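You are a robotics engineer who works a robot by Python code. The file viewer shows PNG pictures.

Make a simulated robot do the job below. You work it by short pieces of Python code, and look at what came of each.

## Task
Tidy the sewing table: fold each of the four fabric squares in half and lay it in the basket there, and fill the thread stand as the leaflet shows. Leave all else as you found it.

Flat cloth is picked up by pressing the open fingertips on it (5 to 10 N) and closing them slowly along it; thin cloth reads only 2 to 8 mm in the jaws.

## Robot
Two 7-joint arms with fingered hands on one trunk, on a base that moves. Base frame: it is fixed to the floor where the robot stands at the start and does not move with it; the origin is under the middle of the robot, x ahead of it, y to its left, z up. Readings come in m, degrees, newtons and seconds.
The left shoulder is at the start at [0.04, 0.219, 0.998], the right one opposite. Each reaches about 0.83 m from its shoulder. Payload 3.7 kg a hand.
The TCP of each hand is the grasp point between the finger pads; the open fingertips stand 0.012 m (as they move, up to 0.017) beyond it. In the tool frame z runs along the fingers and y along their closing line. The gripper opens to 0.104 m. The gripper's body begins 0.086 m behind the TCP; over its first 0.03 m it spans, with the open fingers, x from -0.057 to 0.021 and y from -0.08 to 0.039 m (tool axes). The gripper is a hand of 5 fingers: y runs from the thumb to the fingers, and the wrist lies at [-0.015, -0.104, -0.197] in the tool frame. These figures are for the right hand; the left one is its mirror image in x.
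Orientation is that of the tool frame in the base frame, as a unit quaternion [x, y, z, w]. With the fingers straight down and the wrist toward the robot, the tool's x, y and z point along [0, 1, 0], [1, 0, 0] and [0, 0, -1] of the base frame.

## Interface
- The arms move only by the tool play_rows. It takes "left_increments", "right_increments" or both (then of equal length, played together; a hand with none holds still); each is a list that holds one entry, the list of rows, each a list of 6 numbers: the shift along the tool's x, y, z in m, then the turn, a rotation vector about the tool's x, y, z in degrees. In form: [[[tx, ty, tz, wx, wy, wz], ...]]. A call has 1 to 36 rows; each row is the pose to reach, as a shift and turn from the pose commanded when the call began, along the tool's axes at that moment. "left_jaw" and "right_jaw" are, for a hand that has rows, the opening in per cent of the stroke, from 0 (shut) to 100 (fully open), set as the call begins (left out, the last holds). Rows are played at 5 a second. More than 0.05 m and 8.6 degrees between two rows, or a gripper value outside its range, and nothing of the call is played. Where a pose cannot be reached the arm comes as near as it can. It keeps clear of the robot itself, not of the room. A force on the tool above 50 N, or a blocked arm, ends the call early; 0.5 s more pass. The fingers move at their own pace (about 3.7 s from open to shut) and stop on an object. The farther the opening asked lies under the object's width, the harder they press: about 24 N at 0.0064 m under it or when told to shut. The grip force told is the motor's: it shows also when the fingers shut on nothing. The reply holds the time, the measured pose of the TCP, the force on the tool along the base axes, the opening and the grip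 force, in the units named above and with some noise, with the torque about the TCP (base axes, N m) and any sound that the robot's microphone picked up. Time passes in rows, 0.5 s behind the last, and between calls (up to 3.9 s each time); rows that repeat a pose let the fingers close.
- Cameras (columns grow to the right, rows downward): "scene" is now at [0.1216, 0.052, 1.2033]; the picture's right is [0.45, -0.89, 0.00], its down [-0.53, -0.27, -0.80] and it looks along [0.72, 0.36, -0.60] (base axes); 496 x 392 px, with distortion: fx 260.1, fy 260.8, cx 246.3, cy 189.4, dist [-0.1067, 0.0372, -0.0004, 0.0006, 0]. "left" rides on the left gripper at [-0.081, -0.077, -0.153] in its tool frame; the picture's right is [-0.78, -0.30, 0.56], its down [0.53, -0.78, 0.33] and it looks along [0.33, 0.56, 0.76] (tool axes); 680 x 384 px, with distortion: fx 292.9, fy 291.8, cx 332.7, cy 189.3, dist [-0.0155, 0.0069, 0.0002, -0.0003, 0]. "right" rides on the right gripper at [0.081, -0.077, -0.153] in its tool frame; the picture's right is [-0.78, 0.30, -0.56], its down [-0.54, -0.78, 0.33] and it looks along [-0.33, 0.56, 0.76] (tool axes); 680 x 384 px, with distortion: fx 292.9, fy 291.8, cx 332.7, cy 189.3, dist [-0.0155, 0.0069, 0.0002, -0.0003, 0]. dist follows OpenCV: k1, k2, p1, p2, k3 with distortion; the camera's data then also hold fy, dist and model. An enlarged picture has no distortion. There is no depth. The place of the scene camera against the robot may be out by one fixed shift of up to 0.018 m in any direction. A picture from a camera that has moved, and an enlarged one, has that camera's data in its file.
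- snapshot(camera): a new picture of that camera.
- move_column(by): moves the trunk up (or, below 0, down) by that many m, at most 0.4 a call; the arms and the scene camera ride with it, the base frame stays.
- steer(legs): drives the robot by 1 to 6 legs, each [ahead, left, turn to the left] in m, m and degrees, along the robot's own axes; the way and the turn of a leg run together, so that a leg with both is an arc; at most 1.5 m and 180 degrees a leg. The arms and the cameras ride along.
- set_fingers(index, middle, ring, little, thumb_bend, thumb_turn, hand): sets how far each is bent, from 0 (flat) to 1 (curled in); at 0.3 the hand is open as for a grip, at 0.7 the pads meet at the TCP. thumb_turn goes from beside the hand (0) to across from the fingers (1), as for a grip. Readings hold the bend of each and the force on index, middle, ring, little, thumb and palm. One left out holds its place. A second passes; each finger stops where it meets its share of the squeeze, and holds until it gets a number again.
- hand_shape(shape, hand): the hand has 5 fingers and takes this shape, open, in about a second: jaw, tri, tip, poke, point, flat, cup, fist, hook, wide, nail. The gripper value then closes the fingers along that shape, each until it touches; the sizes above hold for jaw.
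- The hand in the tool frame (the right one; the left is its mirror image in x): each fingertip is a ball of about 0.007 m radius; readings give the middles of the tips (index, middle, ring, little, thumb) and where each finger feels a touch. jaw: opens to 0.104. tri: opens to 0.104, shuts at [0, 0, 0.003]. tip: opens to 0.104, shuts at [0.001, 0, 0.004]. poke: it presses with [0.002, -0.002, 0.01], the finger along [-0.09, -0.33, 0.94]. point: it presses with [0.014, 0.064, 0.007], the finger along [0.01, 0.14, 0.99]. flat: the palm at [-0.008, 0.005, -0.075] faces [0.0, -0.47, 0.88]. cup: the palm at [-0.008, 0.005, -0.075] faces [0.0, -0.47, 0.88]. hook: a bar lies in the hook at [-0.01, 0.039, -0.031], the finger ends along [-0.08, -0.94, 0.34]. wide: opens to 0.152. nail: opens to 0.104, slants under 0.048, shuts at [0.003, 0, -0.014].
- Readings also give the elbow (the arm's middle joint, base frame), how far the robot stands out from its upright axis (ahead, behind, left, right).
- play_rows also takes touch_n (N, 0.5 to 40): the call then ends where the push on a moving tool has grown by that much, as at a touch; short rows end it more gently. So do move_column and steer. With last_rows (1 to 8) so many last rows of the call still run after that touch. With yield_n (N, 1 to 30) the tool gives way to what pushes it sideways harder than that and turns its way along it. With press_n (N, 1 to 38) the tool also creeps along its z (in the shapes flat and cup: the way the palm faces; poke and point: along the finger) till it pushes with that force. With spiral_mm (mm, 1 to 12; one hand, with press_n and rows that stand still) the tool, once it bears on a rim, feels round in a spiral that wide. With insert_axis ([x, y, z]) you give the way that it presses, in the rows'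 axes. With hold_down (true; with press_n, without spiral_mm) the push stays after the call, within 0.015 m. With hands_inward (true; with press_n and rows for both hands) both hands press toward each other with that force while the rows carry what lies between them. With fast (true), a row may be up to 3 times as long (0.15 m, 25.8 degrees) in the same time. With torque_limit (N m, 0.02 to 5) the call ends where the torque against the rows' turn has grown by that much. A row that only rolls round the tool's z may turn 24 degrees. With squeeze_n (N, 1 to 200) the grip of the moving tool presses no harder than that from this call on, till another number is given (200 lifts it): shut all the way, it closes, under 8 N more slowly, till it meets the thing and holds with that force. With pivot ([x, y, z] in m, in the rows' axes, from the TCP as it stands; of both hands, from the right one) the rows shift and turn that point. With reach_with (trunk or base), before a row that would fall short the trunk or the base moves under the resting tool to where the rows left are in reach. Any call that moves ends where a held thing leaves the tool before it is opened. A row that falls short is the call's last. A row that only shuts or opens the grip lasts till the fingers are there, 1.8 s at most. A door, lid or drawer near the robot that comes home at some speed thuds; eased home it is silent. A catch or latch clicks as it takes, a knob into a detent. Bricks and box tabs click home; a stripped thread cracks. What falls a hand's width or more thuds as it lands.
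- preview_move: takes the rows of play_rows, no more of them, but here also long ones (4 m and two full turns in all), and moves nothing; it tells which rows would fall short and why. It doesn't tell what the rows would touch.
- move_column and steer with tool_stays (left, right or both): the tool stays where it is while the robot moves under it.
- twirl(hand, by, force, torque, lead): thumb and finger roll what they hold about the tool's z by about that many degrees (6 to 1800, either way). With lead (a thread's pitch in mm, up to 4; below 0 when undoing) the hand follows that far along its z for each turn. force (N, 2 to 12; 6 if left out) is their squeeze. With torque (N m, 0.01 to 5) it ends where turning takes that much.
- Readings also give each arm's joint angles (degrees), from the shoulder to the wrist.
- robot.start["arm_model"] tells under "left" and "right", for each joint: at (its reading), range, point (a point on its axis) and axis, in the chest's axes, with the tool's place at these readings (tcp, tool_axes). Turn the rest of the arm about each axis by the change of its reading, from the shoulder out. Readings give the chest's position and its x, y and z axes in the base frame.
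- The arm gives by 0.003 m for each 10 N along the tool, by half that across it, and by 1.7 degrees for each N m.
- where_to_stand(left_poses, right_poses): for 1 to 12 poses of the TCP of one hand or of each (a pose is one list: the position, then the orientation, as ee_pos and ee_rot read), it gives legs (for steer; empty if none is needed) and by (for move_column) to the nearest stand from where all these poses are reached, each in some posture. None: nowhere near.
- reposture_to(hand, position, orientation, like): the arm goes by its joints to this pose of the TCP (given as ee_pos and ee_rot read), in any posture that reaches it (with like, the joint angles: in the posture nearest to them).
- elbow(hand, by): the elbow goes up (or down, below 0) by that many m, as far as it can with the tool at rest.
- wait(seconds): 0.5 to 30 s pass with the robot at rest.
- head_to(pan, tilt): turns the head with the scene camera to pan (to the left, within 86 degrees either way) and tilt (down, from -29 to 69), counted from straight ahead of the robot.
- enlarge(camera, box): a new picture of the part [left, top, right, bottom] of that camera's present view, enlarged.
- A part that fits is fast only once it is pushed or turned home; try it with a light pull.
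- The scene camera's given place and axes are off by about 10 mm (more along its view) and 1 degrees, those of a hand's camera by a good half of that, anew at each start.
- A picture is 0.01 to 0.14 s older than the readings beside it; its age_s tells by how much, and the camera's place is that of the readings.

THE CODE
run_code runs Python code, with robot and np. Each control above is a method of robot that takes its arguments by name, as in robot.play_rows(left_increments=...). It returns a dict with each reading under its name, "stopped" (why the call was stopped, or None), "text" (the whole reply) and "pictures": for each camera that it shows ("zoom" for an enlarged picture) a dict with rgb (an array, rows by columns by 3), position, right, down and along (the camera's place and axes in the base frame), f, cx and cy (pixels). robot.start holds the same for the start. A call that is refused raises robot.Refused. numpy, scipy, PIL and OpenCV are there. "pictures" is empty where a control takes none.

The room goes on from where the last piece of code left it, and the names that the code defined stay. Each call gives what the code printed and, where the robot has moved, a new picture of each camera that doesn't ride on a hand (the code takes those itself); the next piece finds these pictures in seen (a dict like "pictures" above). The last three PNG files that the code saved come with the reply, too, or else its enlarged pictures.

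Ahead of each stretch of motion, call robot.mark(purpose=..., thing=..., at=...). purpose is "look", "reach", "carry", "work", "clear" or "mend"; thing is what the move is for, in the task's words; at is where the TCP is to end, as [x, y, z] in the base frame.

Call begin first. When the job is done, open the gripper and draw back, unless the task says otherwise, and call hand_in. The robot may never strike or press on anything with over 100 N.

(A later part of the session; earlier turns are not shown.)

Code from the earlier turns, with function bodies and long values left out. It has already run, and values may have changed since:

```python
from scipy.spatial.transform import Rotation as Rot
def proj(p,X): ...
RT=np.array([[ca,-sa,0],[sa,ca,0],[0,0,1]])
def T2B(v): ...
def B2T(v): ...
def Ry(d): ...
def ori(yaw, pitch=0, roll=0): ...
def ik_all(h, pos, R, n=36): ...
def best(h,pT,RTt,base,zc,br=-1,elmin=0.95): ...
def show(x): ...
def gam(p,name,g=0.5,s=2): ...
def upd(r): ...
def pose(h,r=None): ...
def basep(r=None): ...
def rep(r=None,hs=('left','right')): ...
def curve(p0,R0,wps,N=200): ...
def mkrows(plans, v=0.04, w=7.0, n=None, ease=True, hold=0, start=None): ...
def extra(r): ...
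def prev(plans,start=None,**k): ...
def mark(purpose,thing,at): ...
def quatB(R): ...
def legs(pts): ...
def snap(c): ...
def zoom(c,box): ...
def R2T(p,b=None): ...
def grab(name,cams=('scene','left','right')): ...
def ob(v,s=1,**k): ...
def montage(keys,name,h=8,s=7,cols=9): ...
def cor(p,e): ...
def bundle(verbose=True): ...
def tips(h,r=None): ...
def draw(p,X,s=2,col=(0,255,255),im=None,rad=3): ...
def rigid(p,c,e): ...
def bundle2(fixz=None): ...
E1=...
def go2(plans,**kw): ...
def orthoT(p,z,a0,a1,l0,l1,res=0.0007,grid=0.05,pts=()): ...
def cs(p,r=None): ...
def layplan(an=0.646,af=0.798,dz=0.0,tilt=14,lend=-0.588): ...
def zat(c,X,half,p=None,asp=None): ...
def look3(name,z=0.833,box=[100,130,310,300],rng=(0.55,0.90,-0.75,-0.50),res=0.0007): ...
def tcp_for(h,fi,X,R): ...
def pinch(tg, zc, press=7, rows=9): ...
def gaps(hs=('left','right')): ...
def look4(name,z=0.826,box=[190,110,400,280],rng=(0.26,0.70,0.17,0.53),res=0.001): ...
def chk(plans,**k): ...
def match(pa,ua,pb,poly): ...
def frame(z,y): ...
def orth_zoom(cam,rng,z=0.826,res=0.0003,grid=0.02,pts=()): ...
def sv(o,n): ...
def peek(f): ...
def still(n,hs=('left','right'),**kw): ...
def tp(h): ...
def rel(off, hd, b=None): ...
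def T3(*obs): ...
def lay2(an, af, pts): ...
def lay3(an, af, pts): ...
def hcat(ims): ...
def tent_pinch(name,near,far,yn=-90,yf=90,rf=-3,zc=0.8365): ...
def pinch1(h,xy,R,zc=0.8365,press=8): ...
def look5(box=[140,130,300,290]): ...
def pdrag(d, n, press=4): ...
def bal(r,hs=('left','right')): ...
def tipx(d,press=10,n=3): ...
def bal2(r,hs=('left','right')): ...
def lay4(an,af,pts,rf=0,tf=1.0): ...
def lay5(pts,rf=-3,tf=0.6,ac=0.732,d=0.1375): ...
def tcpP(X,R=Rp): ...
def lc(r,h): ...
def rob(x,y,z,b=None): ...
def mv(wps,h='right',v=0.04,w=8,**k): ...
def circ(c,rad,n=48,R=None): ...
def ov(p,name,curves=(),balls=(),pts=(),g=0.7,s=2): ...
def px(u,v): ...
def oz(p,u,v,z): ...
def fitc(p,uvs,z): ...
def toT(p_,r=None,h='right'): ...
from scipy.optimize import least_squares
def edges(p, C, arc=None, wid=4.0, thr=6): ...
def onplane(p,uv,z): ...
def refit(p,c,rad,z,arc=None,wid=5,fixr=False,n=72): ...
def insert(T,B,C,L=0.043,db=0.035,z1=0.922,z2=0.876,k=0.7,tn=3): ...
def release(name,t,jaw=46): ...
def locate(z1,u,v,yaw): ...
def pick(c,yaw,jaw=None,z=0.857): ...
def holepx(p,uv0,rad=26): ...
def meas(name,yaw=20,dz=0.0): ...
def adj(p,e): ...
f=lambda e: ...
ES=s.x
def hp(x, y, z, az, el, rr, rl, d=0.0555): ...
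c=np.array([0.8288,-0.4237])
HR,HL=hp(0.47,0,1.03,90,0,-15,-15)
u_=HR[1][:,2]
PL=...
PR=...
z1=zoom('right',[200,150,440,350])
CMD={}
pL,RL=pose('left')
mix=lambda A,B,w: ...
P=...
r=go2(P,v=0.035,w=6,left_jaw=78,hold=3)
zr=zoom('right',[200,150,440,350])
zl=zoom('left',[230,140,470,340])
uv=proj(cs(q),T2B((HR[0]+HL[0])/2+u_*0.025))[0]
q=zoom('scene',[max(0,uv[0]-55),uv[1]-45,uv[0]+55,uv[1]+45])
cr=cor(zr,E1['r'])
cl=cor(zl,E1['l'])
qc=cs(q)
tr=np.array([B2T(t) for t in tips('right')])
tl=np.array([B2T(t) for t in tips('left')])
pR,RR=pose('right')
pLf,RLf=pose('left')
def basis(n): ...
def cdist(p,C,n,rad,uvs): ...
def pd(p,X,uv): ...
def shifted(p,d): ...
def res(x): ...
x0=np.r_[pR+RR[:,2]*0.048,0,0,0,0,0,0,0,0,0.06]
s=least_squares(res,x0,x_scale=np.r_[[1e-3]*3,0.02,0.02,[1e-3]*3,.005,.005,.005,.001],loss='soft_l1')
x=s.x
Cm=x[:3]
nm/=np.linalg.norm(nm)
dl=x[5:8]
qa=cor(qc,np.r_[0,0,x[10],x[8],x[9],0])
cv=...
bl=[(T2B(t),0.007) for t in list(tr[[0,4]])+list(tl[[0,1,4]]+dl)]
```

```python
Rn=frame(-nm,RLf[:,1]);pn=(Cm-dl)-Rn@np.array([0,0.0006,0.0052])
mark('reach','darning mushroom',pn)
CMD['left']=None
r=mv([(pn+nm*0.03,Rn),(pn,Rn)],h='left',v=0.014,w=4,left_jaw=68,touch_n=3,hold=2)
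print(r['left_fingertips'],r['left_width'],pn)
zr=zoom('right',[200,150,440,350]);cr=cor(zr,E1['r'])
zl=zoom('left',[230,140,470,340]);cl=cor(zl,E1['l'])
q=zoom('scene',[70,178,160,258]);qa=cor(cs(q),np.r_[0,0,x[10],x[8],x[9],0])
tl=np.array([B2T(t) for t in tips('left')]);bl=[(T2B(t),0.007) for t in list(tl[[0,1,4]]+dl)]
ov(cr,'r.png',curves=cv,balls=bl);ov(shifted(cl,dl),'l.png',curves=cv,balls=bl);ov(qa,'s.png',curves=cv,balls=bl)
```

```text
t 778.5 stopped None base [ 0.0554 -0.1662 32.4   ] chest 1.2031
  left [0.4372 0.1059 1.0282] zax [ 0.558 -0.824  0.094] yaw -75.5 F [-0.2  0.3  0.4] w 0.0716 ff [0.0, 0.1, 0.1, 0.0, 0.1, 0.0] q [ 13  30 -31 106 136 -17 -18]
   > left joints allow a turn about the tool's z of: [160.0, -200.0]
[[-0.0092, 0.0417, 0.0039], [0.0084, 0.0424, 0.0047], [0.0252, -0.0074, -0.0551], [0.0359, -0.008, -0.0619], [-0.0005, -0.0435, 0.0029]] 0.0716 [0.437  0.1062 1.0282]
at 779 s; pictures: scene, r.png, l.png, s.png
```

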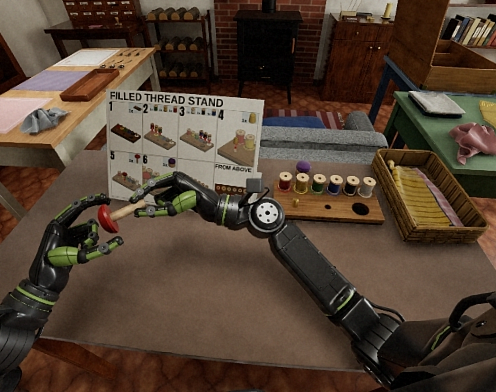

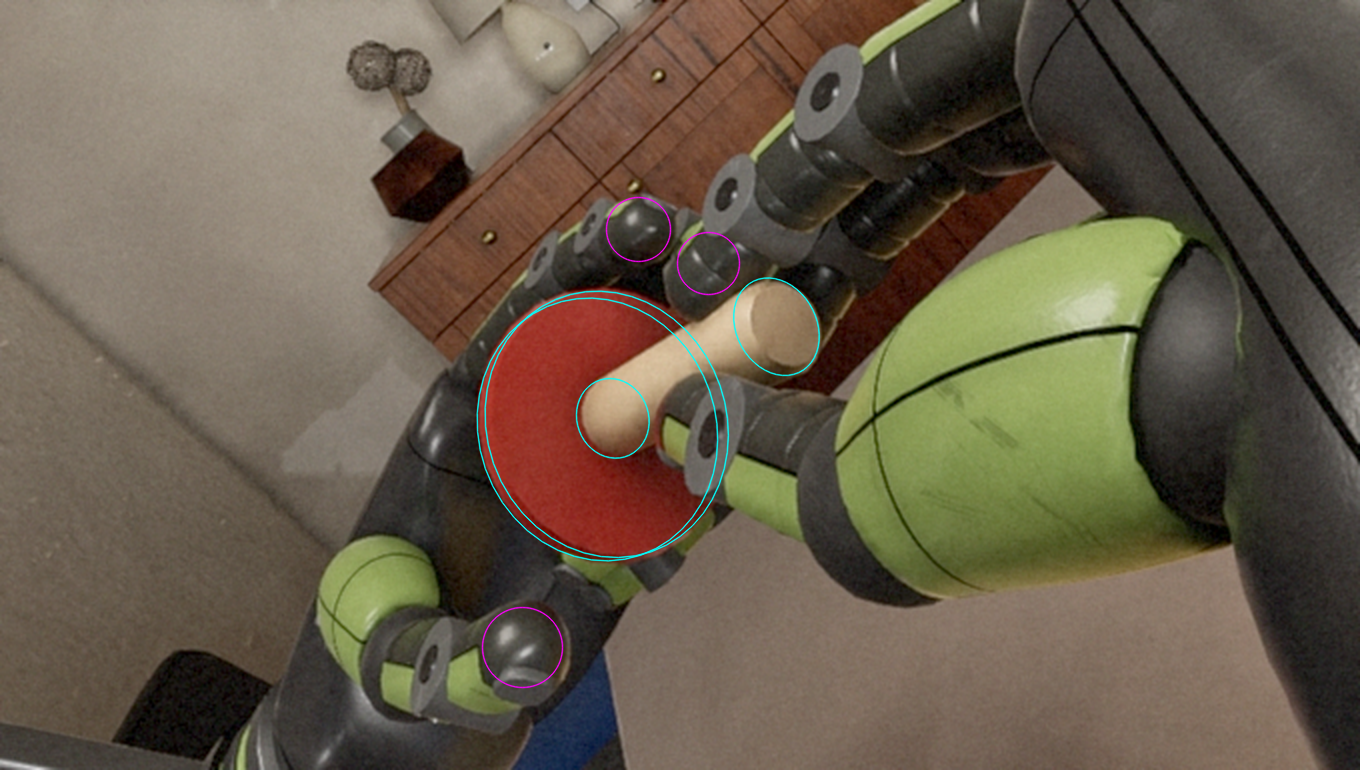

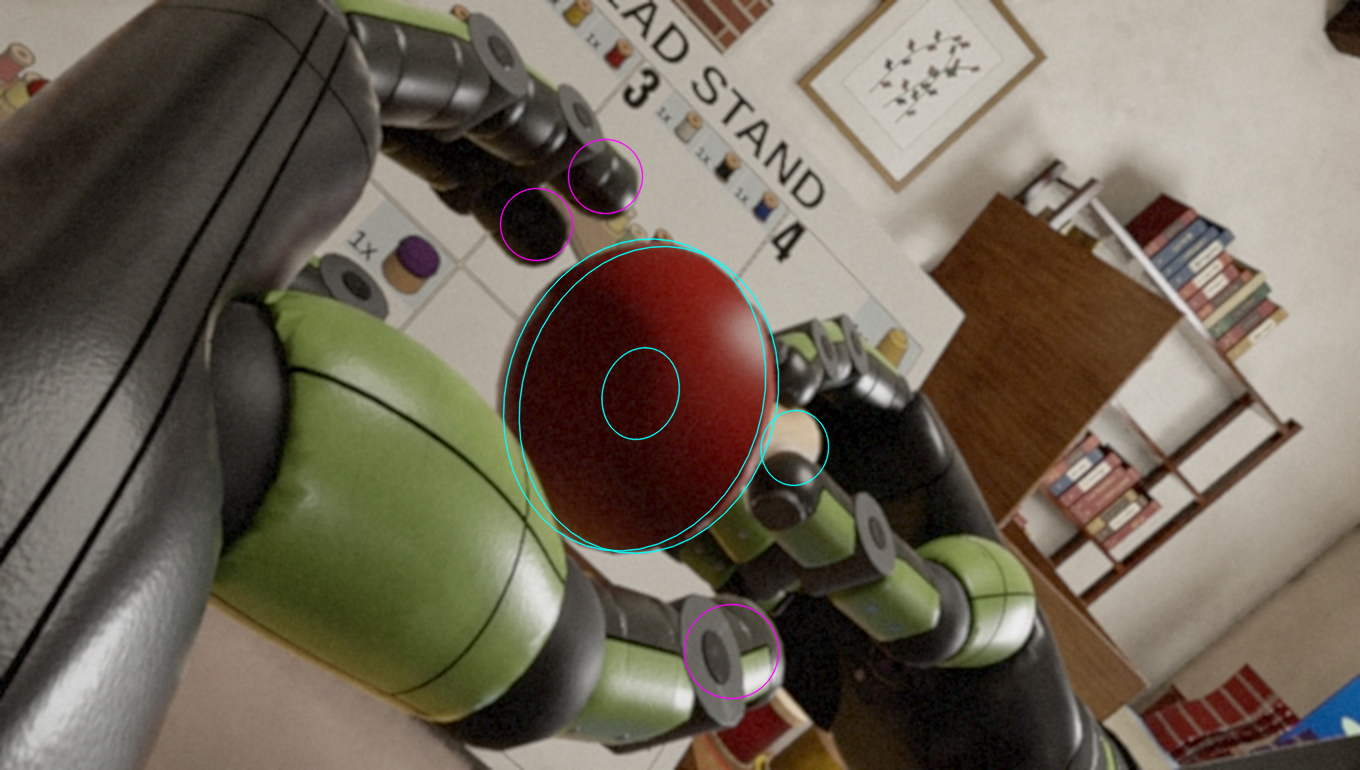

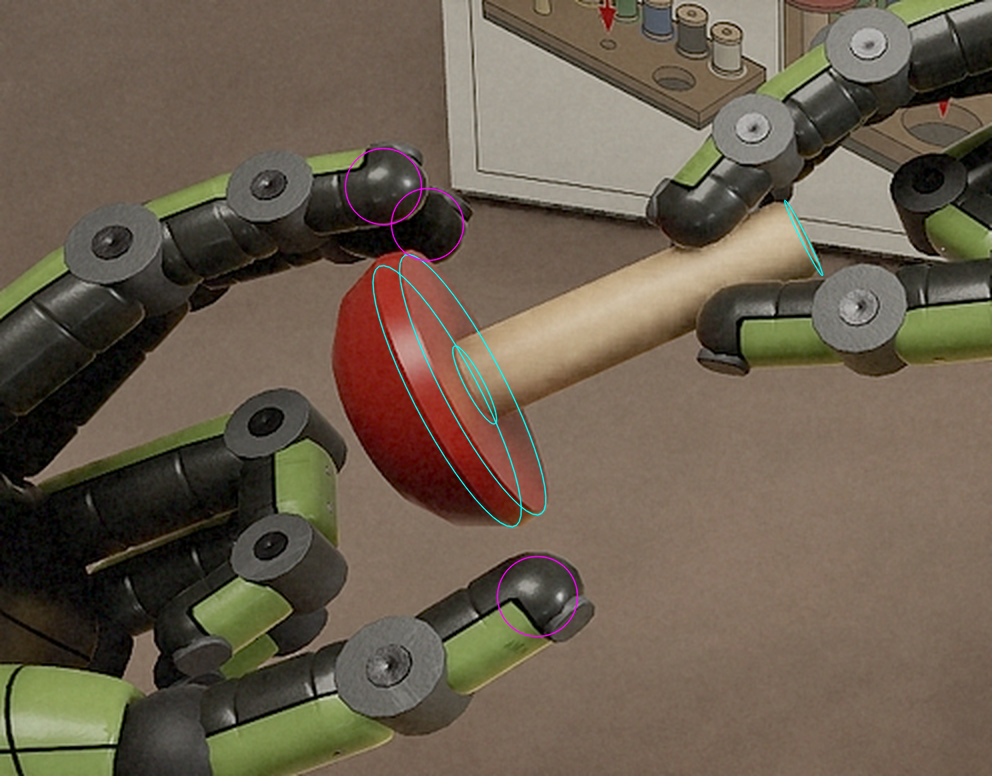

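```python
mark('work','darning mushroom',pn)
r=still(7,('left',),left_jaw=0,squeeze_n=10);rep(r)
print(r['left_width'],r['left_finger_force'],r.get('left_touch'),r['left_fingertips'])
q=zoom('scene',[70,178,160,258]);qa=cor(cs(q),np.r_[0,0,x[10],x[8],x[9],0]);ov(qa,'s.png',curves=cv)
```

```text
t 781.3 stopped None base [ 0.0554 -0.1662 32.4   ] chest 1.2031
  left [0.4373 0.106  1.0282] zax [ 0.558 -0.824  0.094] yaw -75.5 F [0.6 0.5 0.9] w 0.0456 ff [5.1, 5.1, 0.0, 0.0, 9.4, 0.0] q [ 13  30 -31 106 136 -17 -18]
  right [0.4679 0.0617 1.0297] zax [-0.535  0.845  0.002] yaw 122.7 F [-1.4  0.5 -1.4] w 0.0048 ff [7.6, 9.4, 0.0, 0.0, 10.2, 0.0] q [  8  15 -12 107  95 -38  10]
0.0456 10.2 [[-0.0071, 0.0243, 0.0031], [0.0071, 0.0239, 0.0029], None, None, [0.0001, -0.0283, 0.0027]] [[-0.0091, 0.0281, 0.0033], [0.0094, 0.0296, 0.0039], [0.025, -0.0051, -0.0654], [0.0372, -0.0061, -0.0713], [0.0, -0.0329, 0.0029]]
at 781 s; pictures: scene, s.png
```

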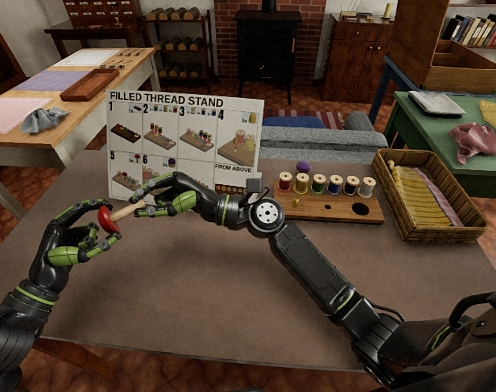

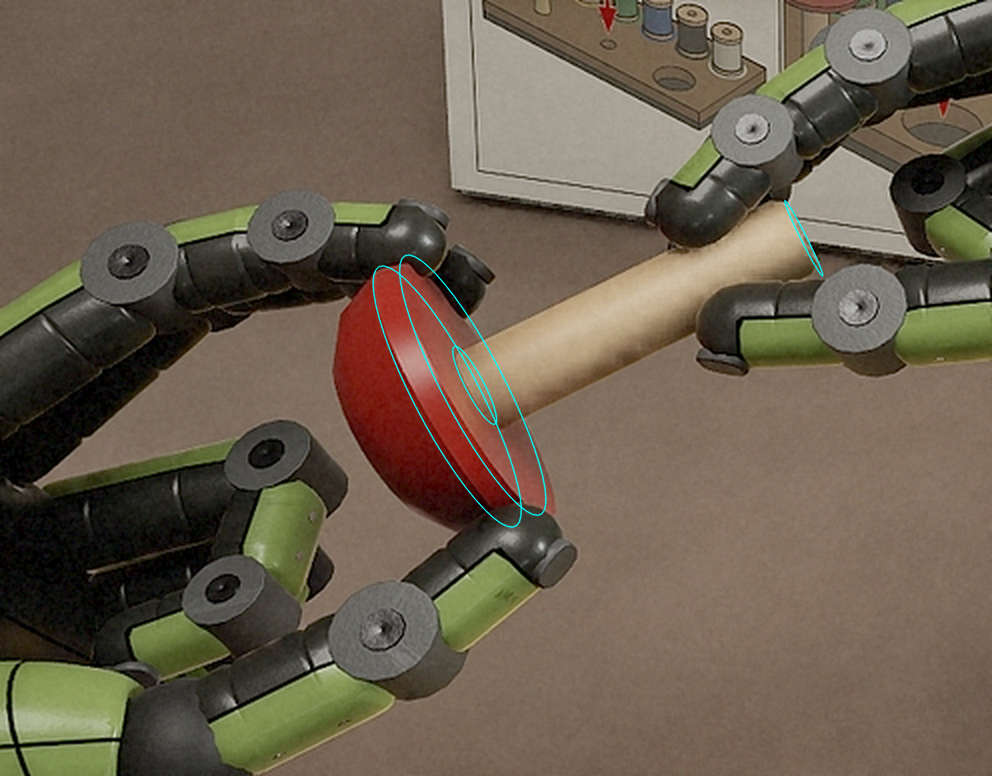

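```python
mark('clear','darning mushroom',pR-RR[:,2]*0.05)
r=still(4,('right',),right_jaw=45);rep(r)
print(r['left_width'],r['left_finger_force'],r.get('left_touch'))
q=zoom('scene',[70,178,160,258]);qa=cor(cs(q),np.r_[0,0,x[10],x[8],x[9],0]);ov(qa,'s.png',curves=cv)
for base in [(0.06,-0.166,0),(0.06,-0.22,0),(0.06,-0.22,6),(0.06,-0.27,8),(0.06,-0.30,12),(0.06,-0.22,-6)]:
    print(base)
    for k,h,p,y in [('L hole','left',(0.66,-0.326,0.895),-40),('L hi','left',(0.66,-0.326,0.96),-40),('R big','right',(0.66,-0.415,0.86),57),('R hi','right',(0.66,-0.415,0.95),57)]:
        print('   ',k.ljust(7),show(best(h,p,ori(y),base,1.202)))
```

```text
t 783.3 stopped None base [ 0.0554 -0.1662 32.4   ] chest 1.2031
  left [0.4371 0.1061 1.028 ] zax [ 0.558 -0.824  0.094] yaw -75.5 F [-0.2 -0.   0.4] w 0.0456 ff [4.9, 5.1, 0.1, 0.0, 10.0, 0.1] q [ 13  30 -31 106 136 -17 -18]
  right [0.4681 0.0617 1.0298] zax [-0.535  0.845  0.003] yaw 123.0 F [-0.4  0.7 -0.7] w 0.0468 ff [0.1, 0.0, 0.0, 0.0, 0.1, 0.1] q [  8  15 -12 107  95 -38  10]
0.0456 9.8 [[-0.0078, 0.0245, 0.003], [0.0071, 0.0246, 0.0035], None, None, [0.0003, -0.0279, 0.003]]
(0.06, -0.166, 0)
    L hole  12 [ 78 -11 -93  42  71 -45  19]
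    L hi    14 [ 85  -9 -91  47  74 -51  20]
    R big   57 [ 65  40 -71  59 101 -56 -51]
    R hi    54 [ 81  45 -85  66 110 -57 -44]
(0.06, -0.22, 0)
    L hole  23 [ 76   0 -88  55  65 -49  21]
    L hi    25 [ 83   2 -86  59  69 -54  22]
    R big   61 [ 70  38 -81  63 102 -49 -42]
    R hi    58 [ 79  41 -82  70 102 -57 -35]
(0.06, -0.22, 6)
    L hole  13 [ 78 -10 -93  44  75 -45  13]
    L hi    15 [ 85  -8 -91  49  77 -51  15]
    R big   63 [ 61  47 -69  71  93 -52 -38]
    R hi    61 [ 80  51 -84  77 103 -54 -32]
(0.06, -0.27, 8)
    L hole  19 [ 75  -4 -86  51  70 -48  10]
    L hi    21 [ 86  -2 -93  55  81 -49  13]
    R big   66 [ 68  47 -81  75  94 -45 -29]
    R hi    62 [ 78  50 -82  81  96 -53 -23]
(0.06, -0.3, 12)
    L hole  17 [ 79  -6 -94  48  81 -43   4]
    L hi    19 [ 86  -4 -93  53  84 -49   7]
    R big   64 [ 66  50 -80  80  89 -44 -21]
    R hi    58 [ 78  53 -82  86  92 -52 -16]
(0.06, -0.22, -6)
    L hole  33 [ 78  10 -91  65  63 -48  29]
    L hi    35 [ 84  12 -90  68  68 -54  29]
    R big   50 [ 75  27 -91  54 111 -48 -49]
    R hi    53 [ 85  30 -91  61 111 -55 -41]
at 783 s; pictures: scene, s.png
```

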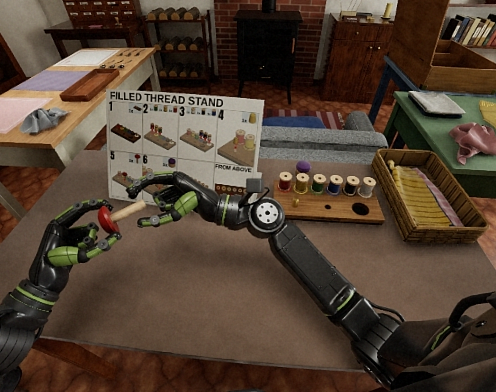

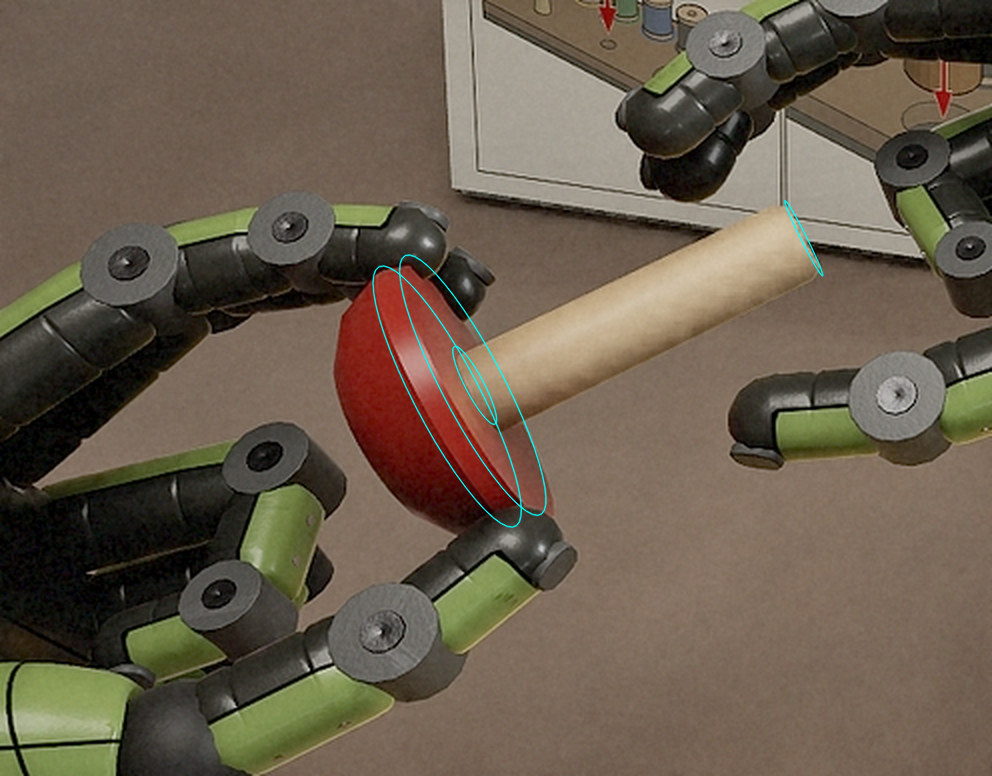

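```python
pR,RR=pose('right');pL,RL=pose('left');CMD={}
b=basep();LT=rob(0.46,0.09,1.0,b);RLv=ori(b[2]-34)
PC=np.array([0.8165,-0.2715,0.925])
P={'right':[(pR-RR[:,2]*0.05+[0,0,0.012],RR),(np.array([0.55,-0.14,1.04]),mix(ori(40),RR,0.7)),(np.array([0.68,-0.27,1.0]),mix(ori(40),RR,0.2)),(np.array([0.79,-0.275,0.955]),ori(40)),(PC,ori(40))],
   'left':[(pL,RL),(pL+(LT-pL)*0.3,mix(RL,RLv,0.3)),(pL+(LT-pL)*0.8,mix(RL,RLv,0.8)),(LT,RLv),(LT,RLv)]}
chk(P,v=0.035,w=6)
mark('reach','pincushion',[0.8165,-0.2715,0.853])
r=go2(P,v=0.035,w=6,right_jaw=62,hold=3)
print(r['left_width'],r['left_finger_force'],r.get('left_touch'),B2T(r['left_elbow']),B2T(r['right_elbow']))
z1=zoom('right',[200,150,440,350]);gam(z1,'r.png',0.7,2)
zl=zoom('left',[230,140,470,340]);gam(zl,'l.png',0.6,2)
q=zoom('scene',[275,135,335,195]);gam(q,'s.png',0.7,2)
```

```text
t 790.0 stopped None base [ 0.0554 -0.1662 32.4   ] chest 1.203
  right [ 0.8163 -0.2711  0.9271] zax [-0.001  0.002 -1.   ] yaw 40.1 F [-0.4  0.4  0.5] w 0.0648 ff [0.1, 0.0, 0.0, 0.1, 0.0, 0.0] q [ 47  52 -23  62  64 -66 -18]
  left [0.3957 0.1568 0.9999] zax [ 0.005 -0.003 -1.   ] yaw -1.7 F [ 0.5  0.1 -0.1] w 0.0452 ff [5.0, 5.0, 0.0, 0.0, 9.9, 0.0] q [ 56  37 -49 119  54 -86  30]
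   > left joints allow a turn about the tool's z of: [200.0, -160.0]
   > right joints allow a turn about the tool's z of: [120.0, -30.0]
0.0452 10.1 [[-0.0081, 0.0249, 0.0027], [0.0075, 0.0227, 0.0031], None, None, [-0.0003, -0.0281, 0.003]] [0.0633 0.312  1.0671] [ 0.4721 -0.4508  1.0781]
at 790 s; pictures: scene, r.png, l.png, s.png
```

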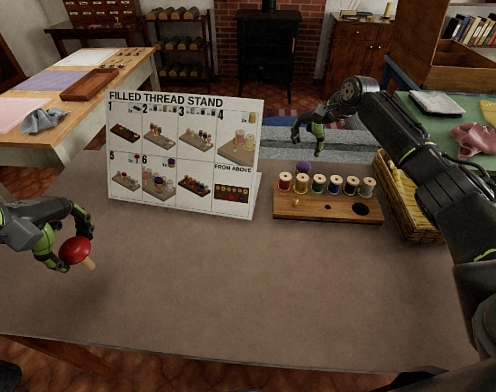

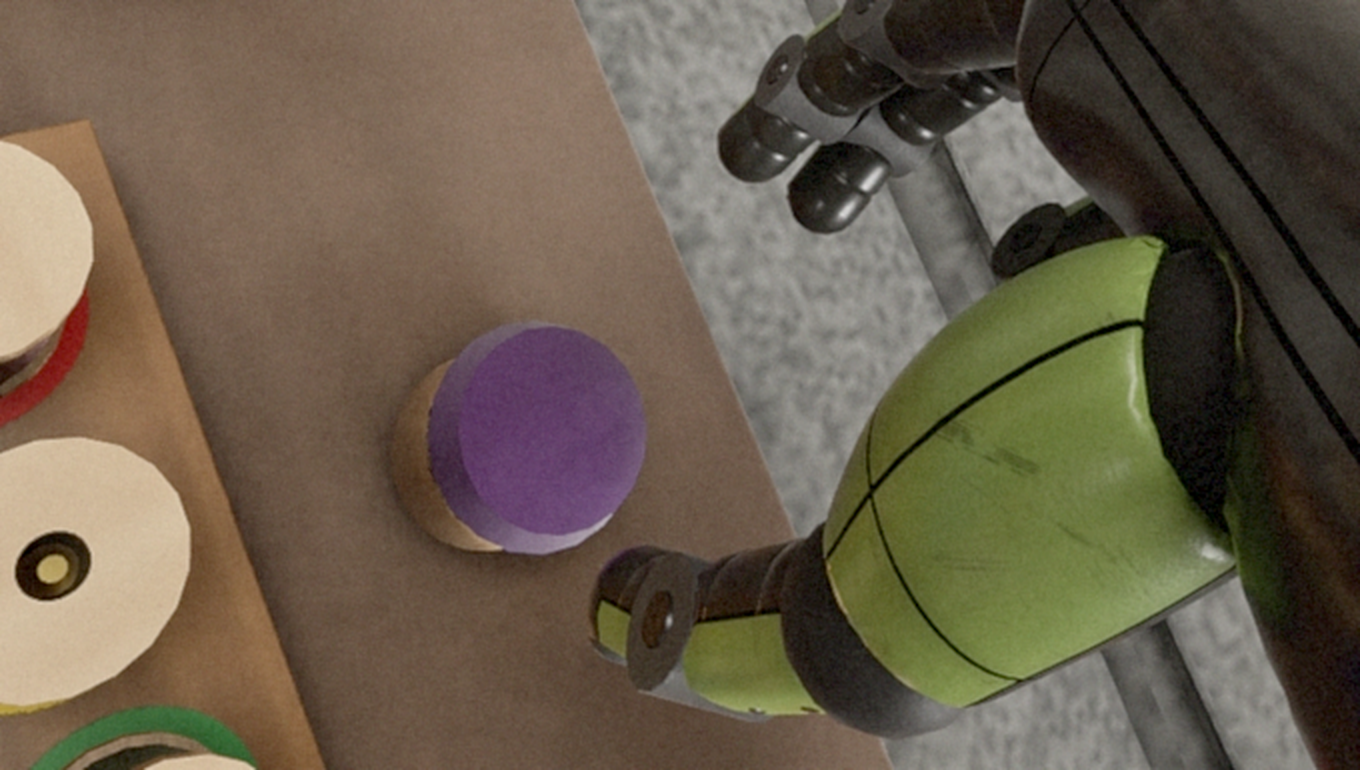

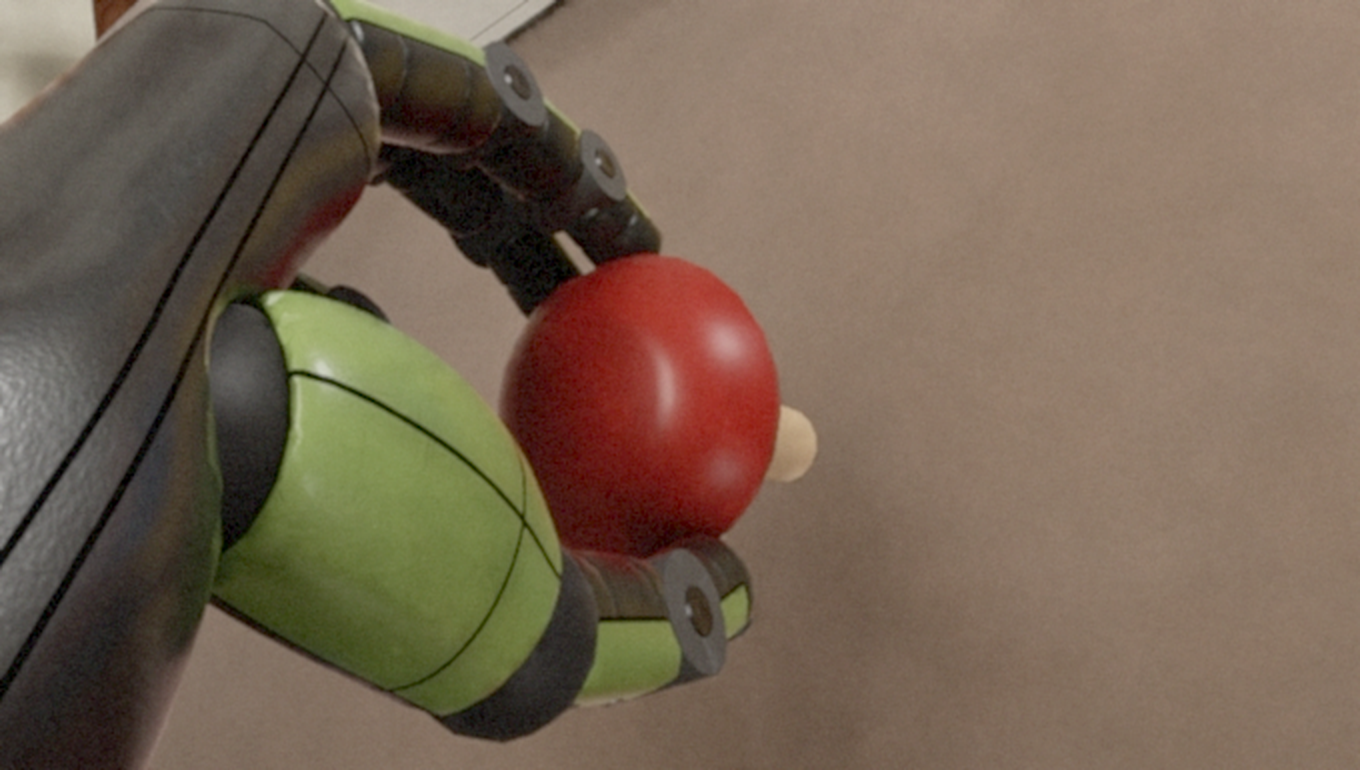

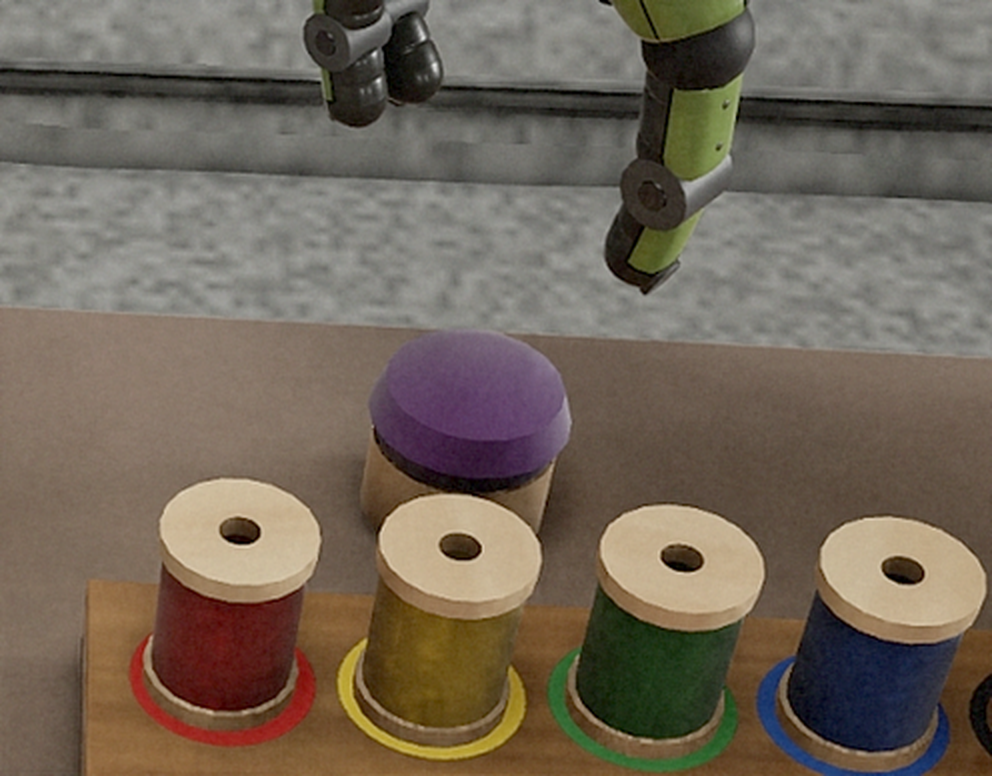

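```python
zc_=cor(z1,E1['r']);qa=adj(cs(q),ES)
up=np.array([0,0,1.])
def res(x):
    c=x[:2];o=[]
    # base bottom edge, widest ring, upper ring, base top edge
    o.append(cdist(zc_,[*c,0.8225],up,x[2],[(390,455),(398,415),(420,380),(400,500),(425,532),(470,551)]))
    o.append(cdist(zc_,[*c,x[3]],up,x[4],[(428,440),(440,385),(480,338),(530,321),(440,490),(480,537),(535,554),(590,537)]))
    o.append(cdist(zc_,[*c,x[5]],up,x[6],[(459,425),(480,360),(545,326),(480,490),(550,532),(610,505),(645,430),(620,360)]))
    o.append(cdist(qa,[*c,x[3]],up,x[4],[(369,405),(385,440),(430,470),(480,479),(540,465),(572,420)]))
    o.append(cdist(qa,[*c,x[5]],up,x[6],[(381,380),(410,420),(460,439),(520,437),(560,410)]))
    o.append(cdist(qa,[*c,x[7]],up,x[2],[(378,445),(400,470),(440,489),(490,494),(535,482)]))
    return np.concatenate(o)
s=least_squares(res,[0.815,-0.272,0.022,0.854,0.023,0.861,0.02,0.848],x_scale=1e-3,loss='soft_l1');xc=s.x;print(xc.round(4),np.abs(s.fun).max())
cv2_=[circ([*xc[:2],0.8225],xc[2]),circ([*xc[:2],xc[3]],xc[4]),circ([*xc[:2],xc[5]],xc[6]),circ([*xc[:2],xc[7]],xc[2])]
ov(zc_,'r.png',curves=cv2_);ov(qa,'s.png',curves=cv2_)
```

```text
[ 0.8138 -0.2731  0.0224  0.8525  0.0242  0.861   0.0209  0.8463] 4.556451395603128
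at 790 s; pictures: r.png, s.png
```

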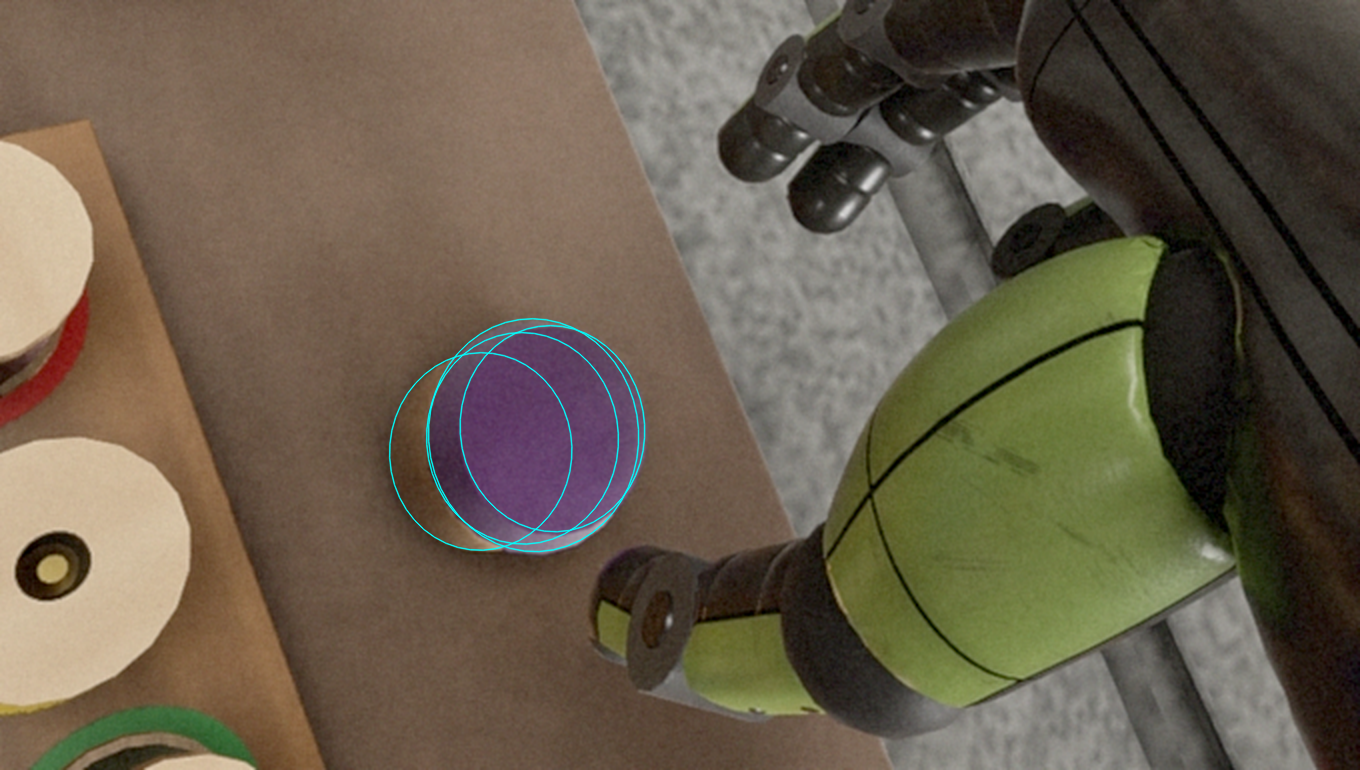

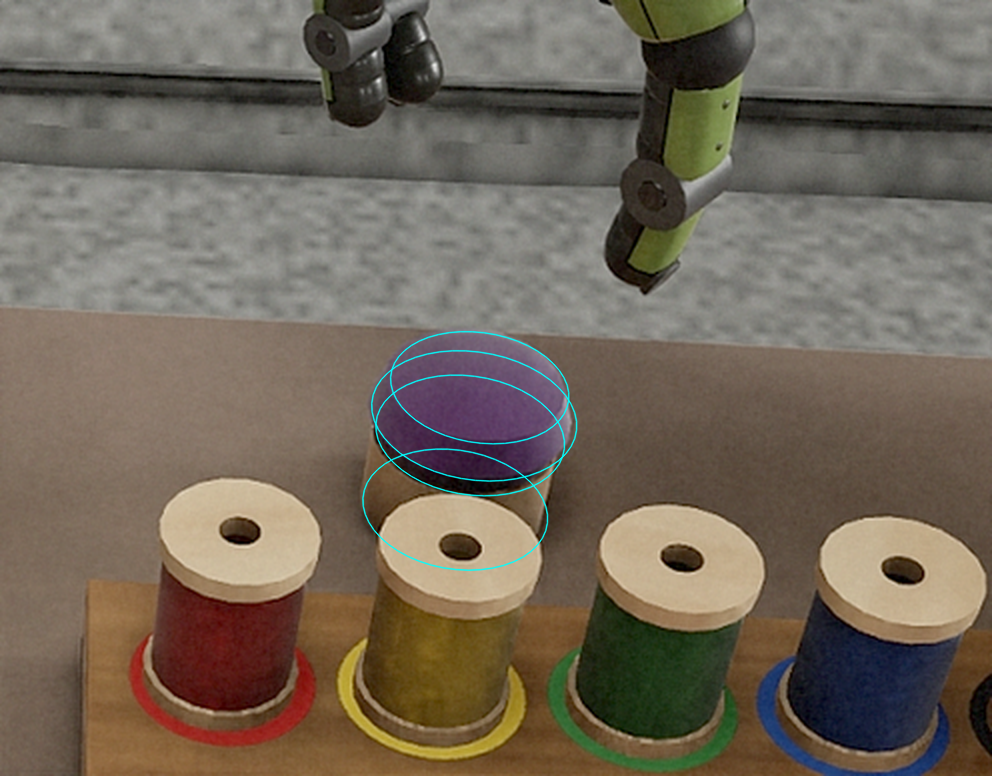

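```python
c=np.array([0.8140,-0.2731]);CMD['right']=None
r=mv([((*c,0.89),ori(40)),((*c,0.8565),ori(40))],v=0.02,touch_n=4)
assert np.linalg.norm(pose('right')[0]-np.array([*c,0.8565]))<0.003
r=still(7,('right',),right_jaw=0,squeeze_n=9);rep(r,('right',));zpick=pose('right')[0][2]
print(r['right_width'],r['right_finger_force'],r.get('right_touch'))
z1=zoom('right',[200,150,440,350]);gam(z1,'r.png',0.7,2)
q=zoom('scene',[275,135,335,195]);gam(q,'s.png',0.7,2)
```

```text
t 793.2 stopped None base [ 0.0554 -0.1662 32.4   ] chest 1.203
  right [ 0.8146 -0.274   0.8567] zax [ 0.001 -0.002 -1.   ] yaw 39.9 F [-0.   0.4  0.3] w 0.0648 ff [0.1, 0.0, 0.0, 0.0, 0.0, 0.1] q [ 41  49 -23  57  64 -58 -22]
   > right joints allow a turn about the tool's z of: [110.0, -30.0]
t 795.8 stopped None base [ 0.0554 -0.1662 32.4   ] chest 1.203
  right [ 0.8146 -0.2739  0.8565] zax [ 0.001 -0.002 -1.   ] yaw 39.9 F [-0.   0.5  0.3] w 0.0396 ff [4.2, 4.3, 0.0, 0.1, 8.1, 0.0] q [ 41  49 -23  57  64 -58 -22]
0.0396 8.4 [[0.0069, 0.0214, 0.0034], [-0.0081, 0.0215, 0.003], None, None, [-0.0002, -0.0233, 0.0036]]
at 796 s; pictures: scene, r.png, s.png
```

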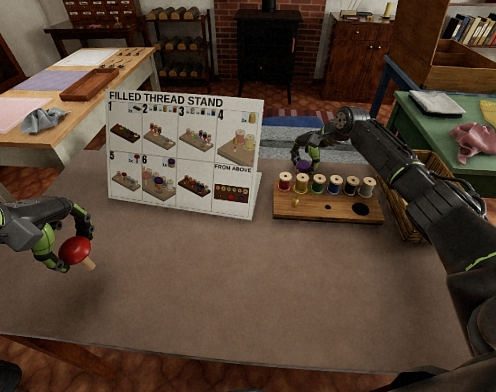

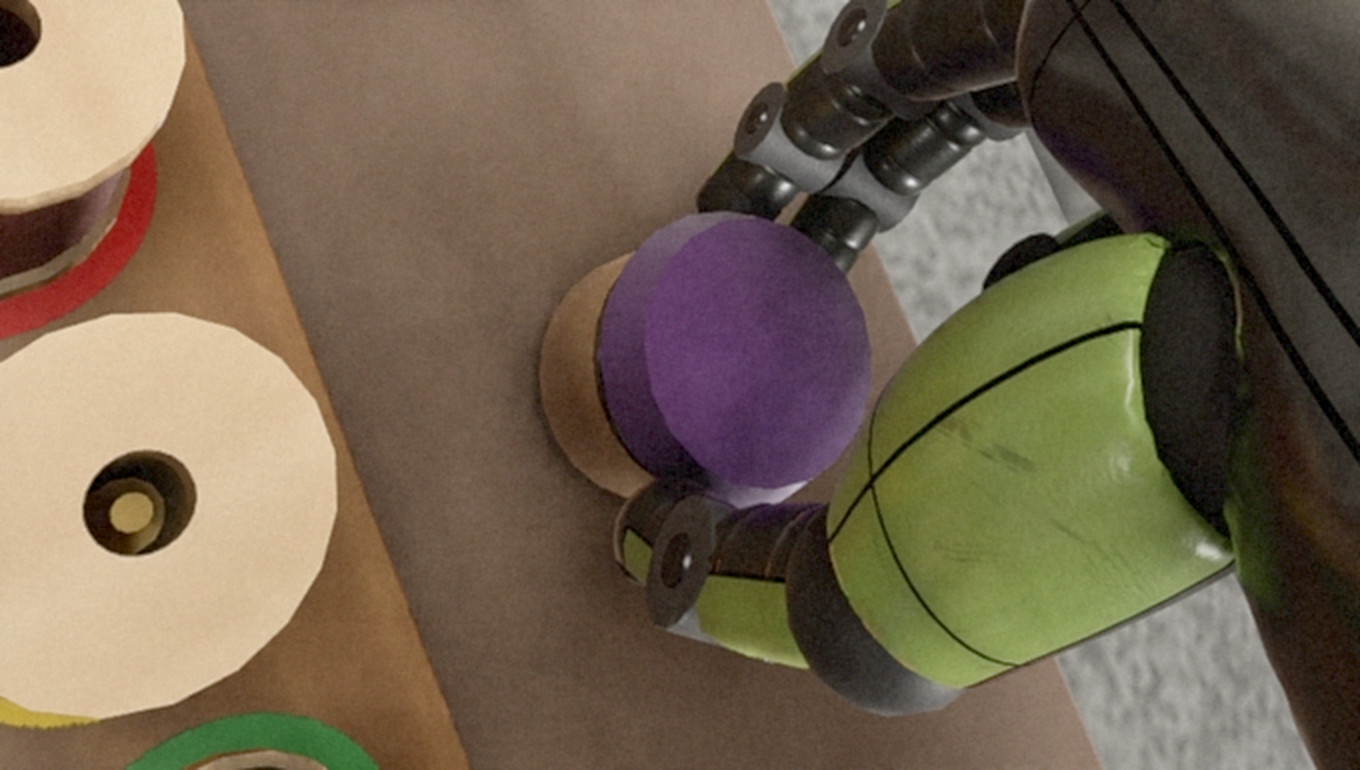

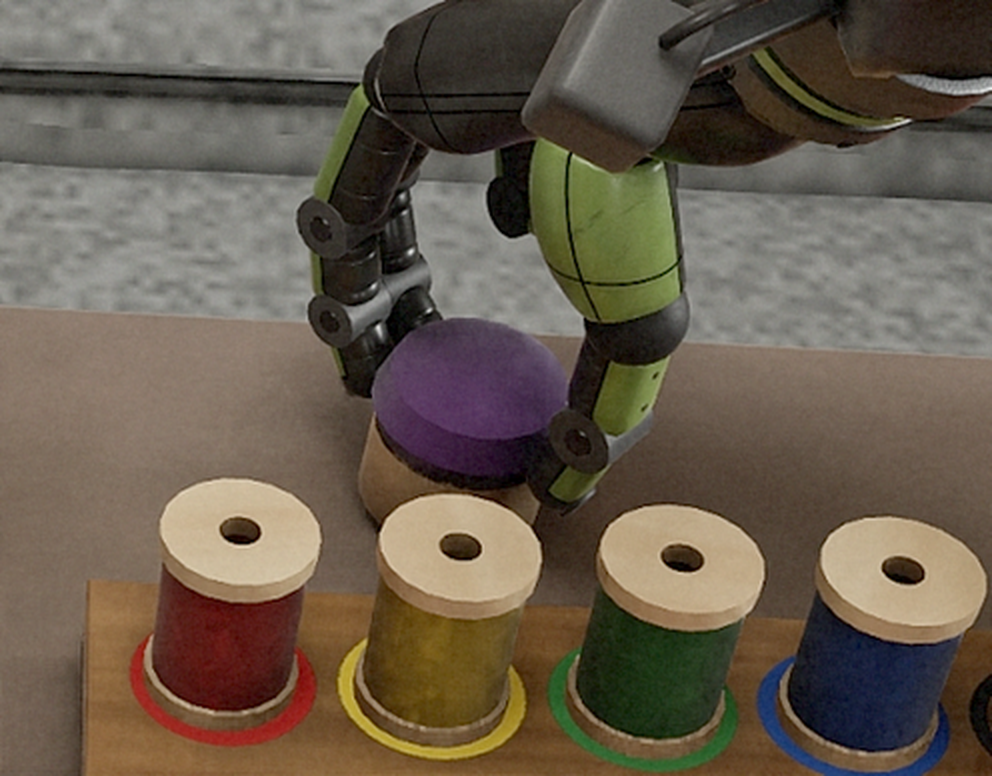

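```python
mark('carry','pincushion',[0.76,-0.275,0.965])
r=mv([((*c,0.925),ori(42)),((0.765,-0.275,0.965),ori(55))],v=0.035,w=7)
print(r['right_width'],r['right_finger_force'])
mark('carry','darning mushroom',[0.66,-0.326,0.896])
r=upd(robot.steer(legs=legs([(0.058,-0.23,-6)])));CMD={};rep(r)
pL,RL=pose('left')
r=mv([((0.60,-0.27,0.985),ori(-40)),((0.6595,-0.326,0.945),ori(-40))],h='left',v=0.03,hold=3)
print(r['left_width'],r['left_finger_force'],r.get('left_touch'),r['right_width'])
zl=zoom('left',[310,170,480,320]);gam(zl,'l.png',0.6,2)
q0=snap('scene');uv=proj(cs(q0),T2B(np.array([0.66,-0.326,0.895])))[0];print(uv)
q=zoom('scene',[uv[0]-38,uv[1]-32,uv[0]+38,uv[1]+32]);gam(q,'s.png',0.7,2)
pr=snap('right');gam(pr,'r.png',0.7,2)
```

```text
t 797.5 stopped None base [ 0.0554 -0.1662 32.4   ] chest 1.203
  right [ 0.7646 -0.2746  0.9643] zax [ 0.    -0.006 -1.   ] yaw 54.9 F [-0.2  0.4 -0.3] w 0.0392 ff [4.2, 4.2, 0.1, 0.0, 7.5, 0.0] q [ 41  58 -18  74  75 -74 -26]
   > right joints allow a turn about the tool's z of: [170.0, -50.0]
0.0392 8.8
t 800.1 stopped None base [ 0.0596 -0.2332 -6.    ] chest 1.203
  left [ 0.5252 -0.1943  0.9998] zax [ 0.002 -0.002 -1.   ] yaw -40.4 F [ 0.8 -0.3 -0.1] w 0.0452 ff [5.0, 4.9, 0.1, 0.0, 9.9, 0.0] q [ 56  37 -49 119  53 -86  30]
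  right [ 0.5432 -0.7618  0.9643] zax [-0.003 -0.004 -1.   ] yaw 16.1 F [ 0.1  0.4 -0.2] w 0.0384 ff [4.5, 4.0, 0.0, 0.1, 7.6, 0.0] q [ 41  58 -18  74  75 -74 -26]
t 802.6 stopped None base [ 0.0596 -0.2332 -6.    ] chest 1.2032
  left [ 0.659  -0.3258  0.945 ] zax [ 0.002 -0.004 -1.   ] yaw -40.0 F [ 0.8 -0.1 -0.2] w 0.0452 ff [5.0, 5.0, 0.1, 0.1, 9.8, 0.0] q [ 64   9 -57  71  45 -70  16]
   > left joints allow a turn about the tool's z of: [60.0, -90.0]
0.0452 9.9 [[-0.0081, 0.0248, 0.0039], [0.0073, 0.0238, 0.0027], None, None, [0.0002, -0.0287, 0.0032]] 0.0384
[142.5168 205.0812]
at 803 s; pictures: scene, l.png, s.png, r.png
```

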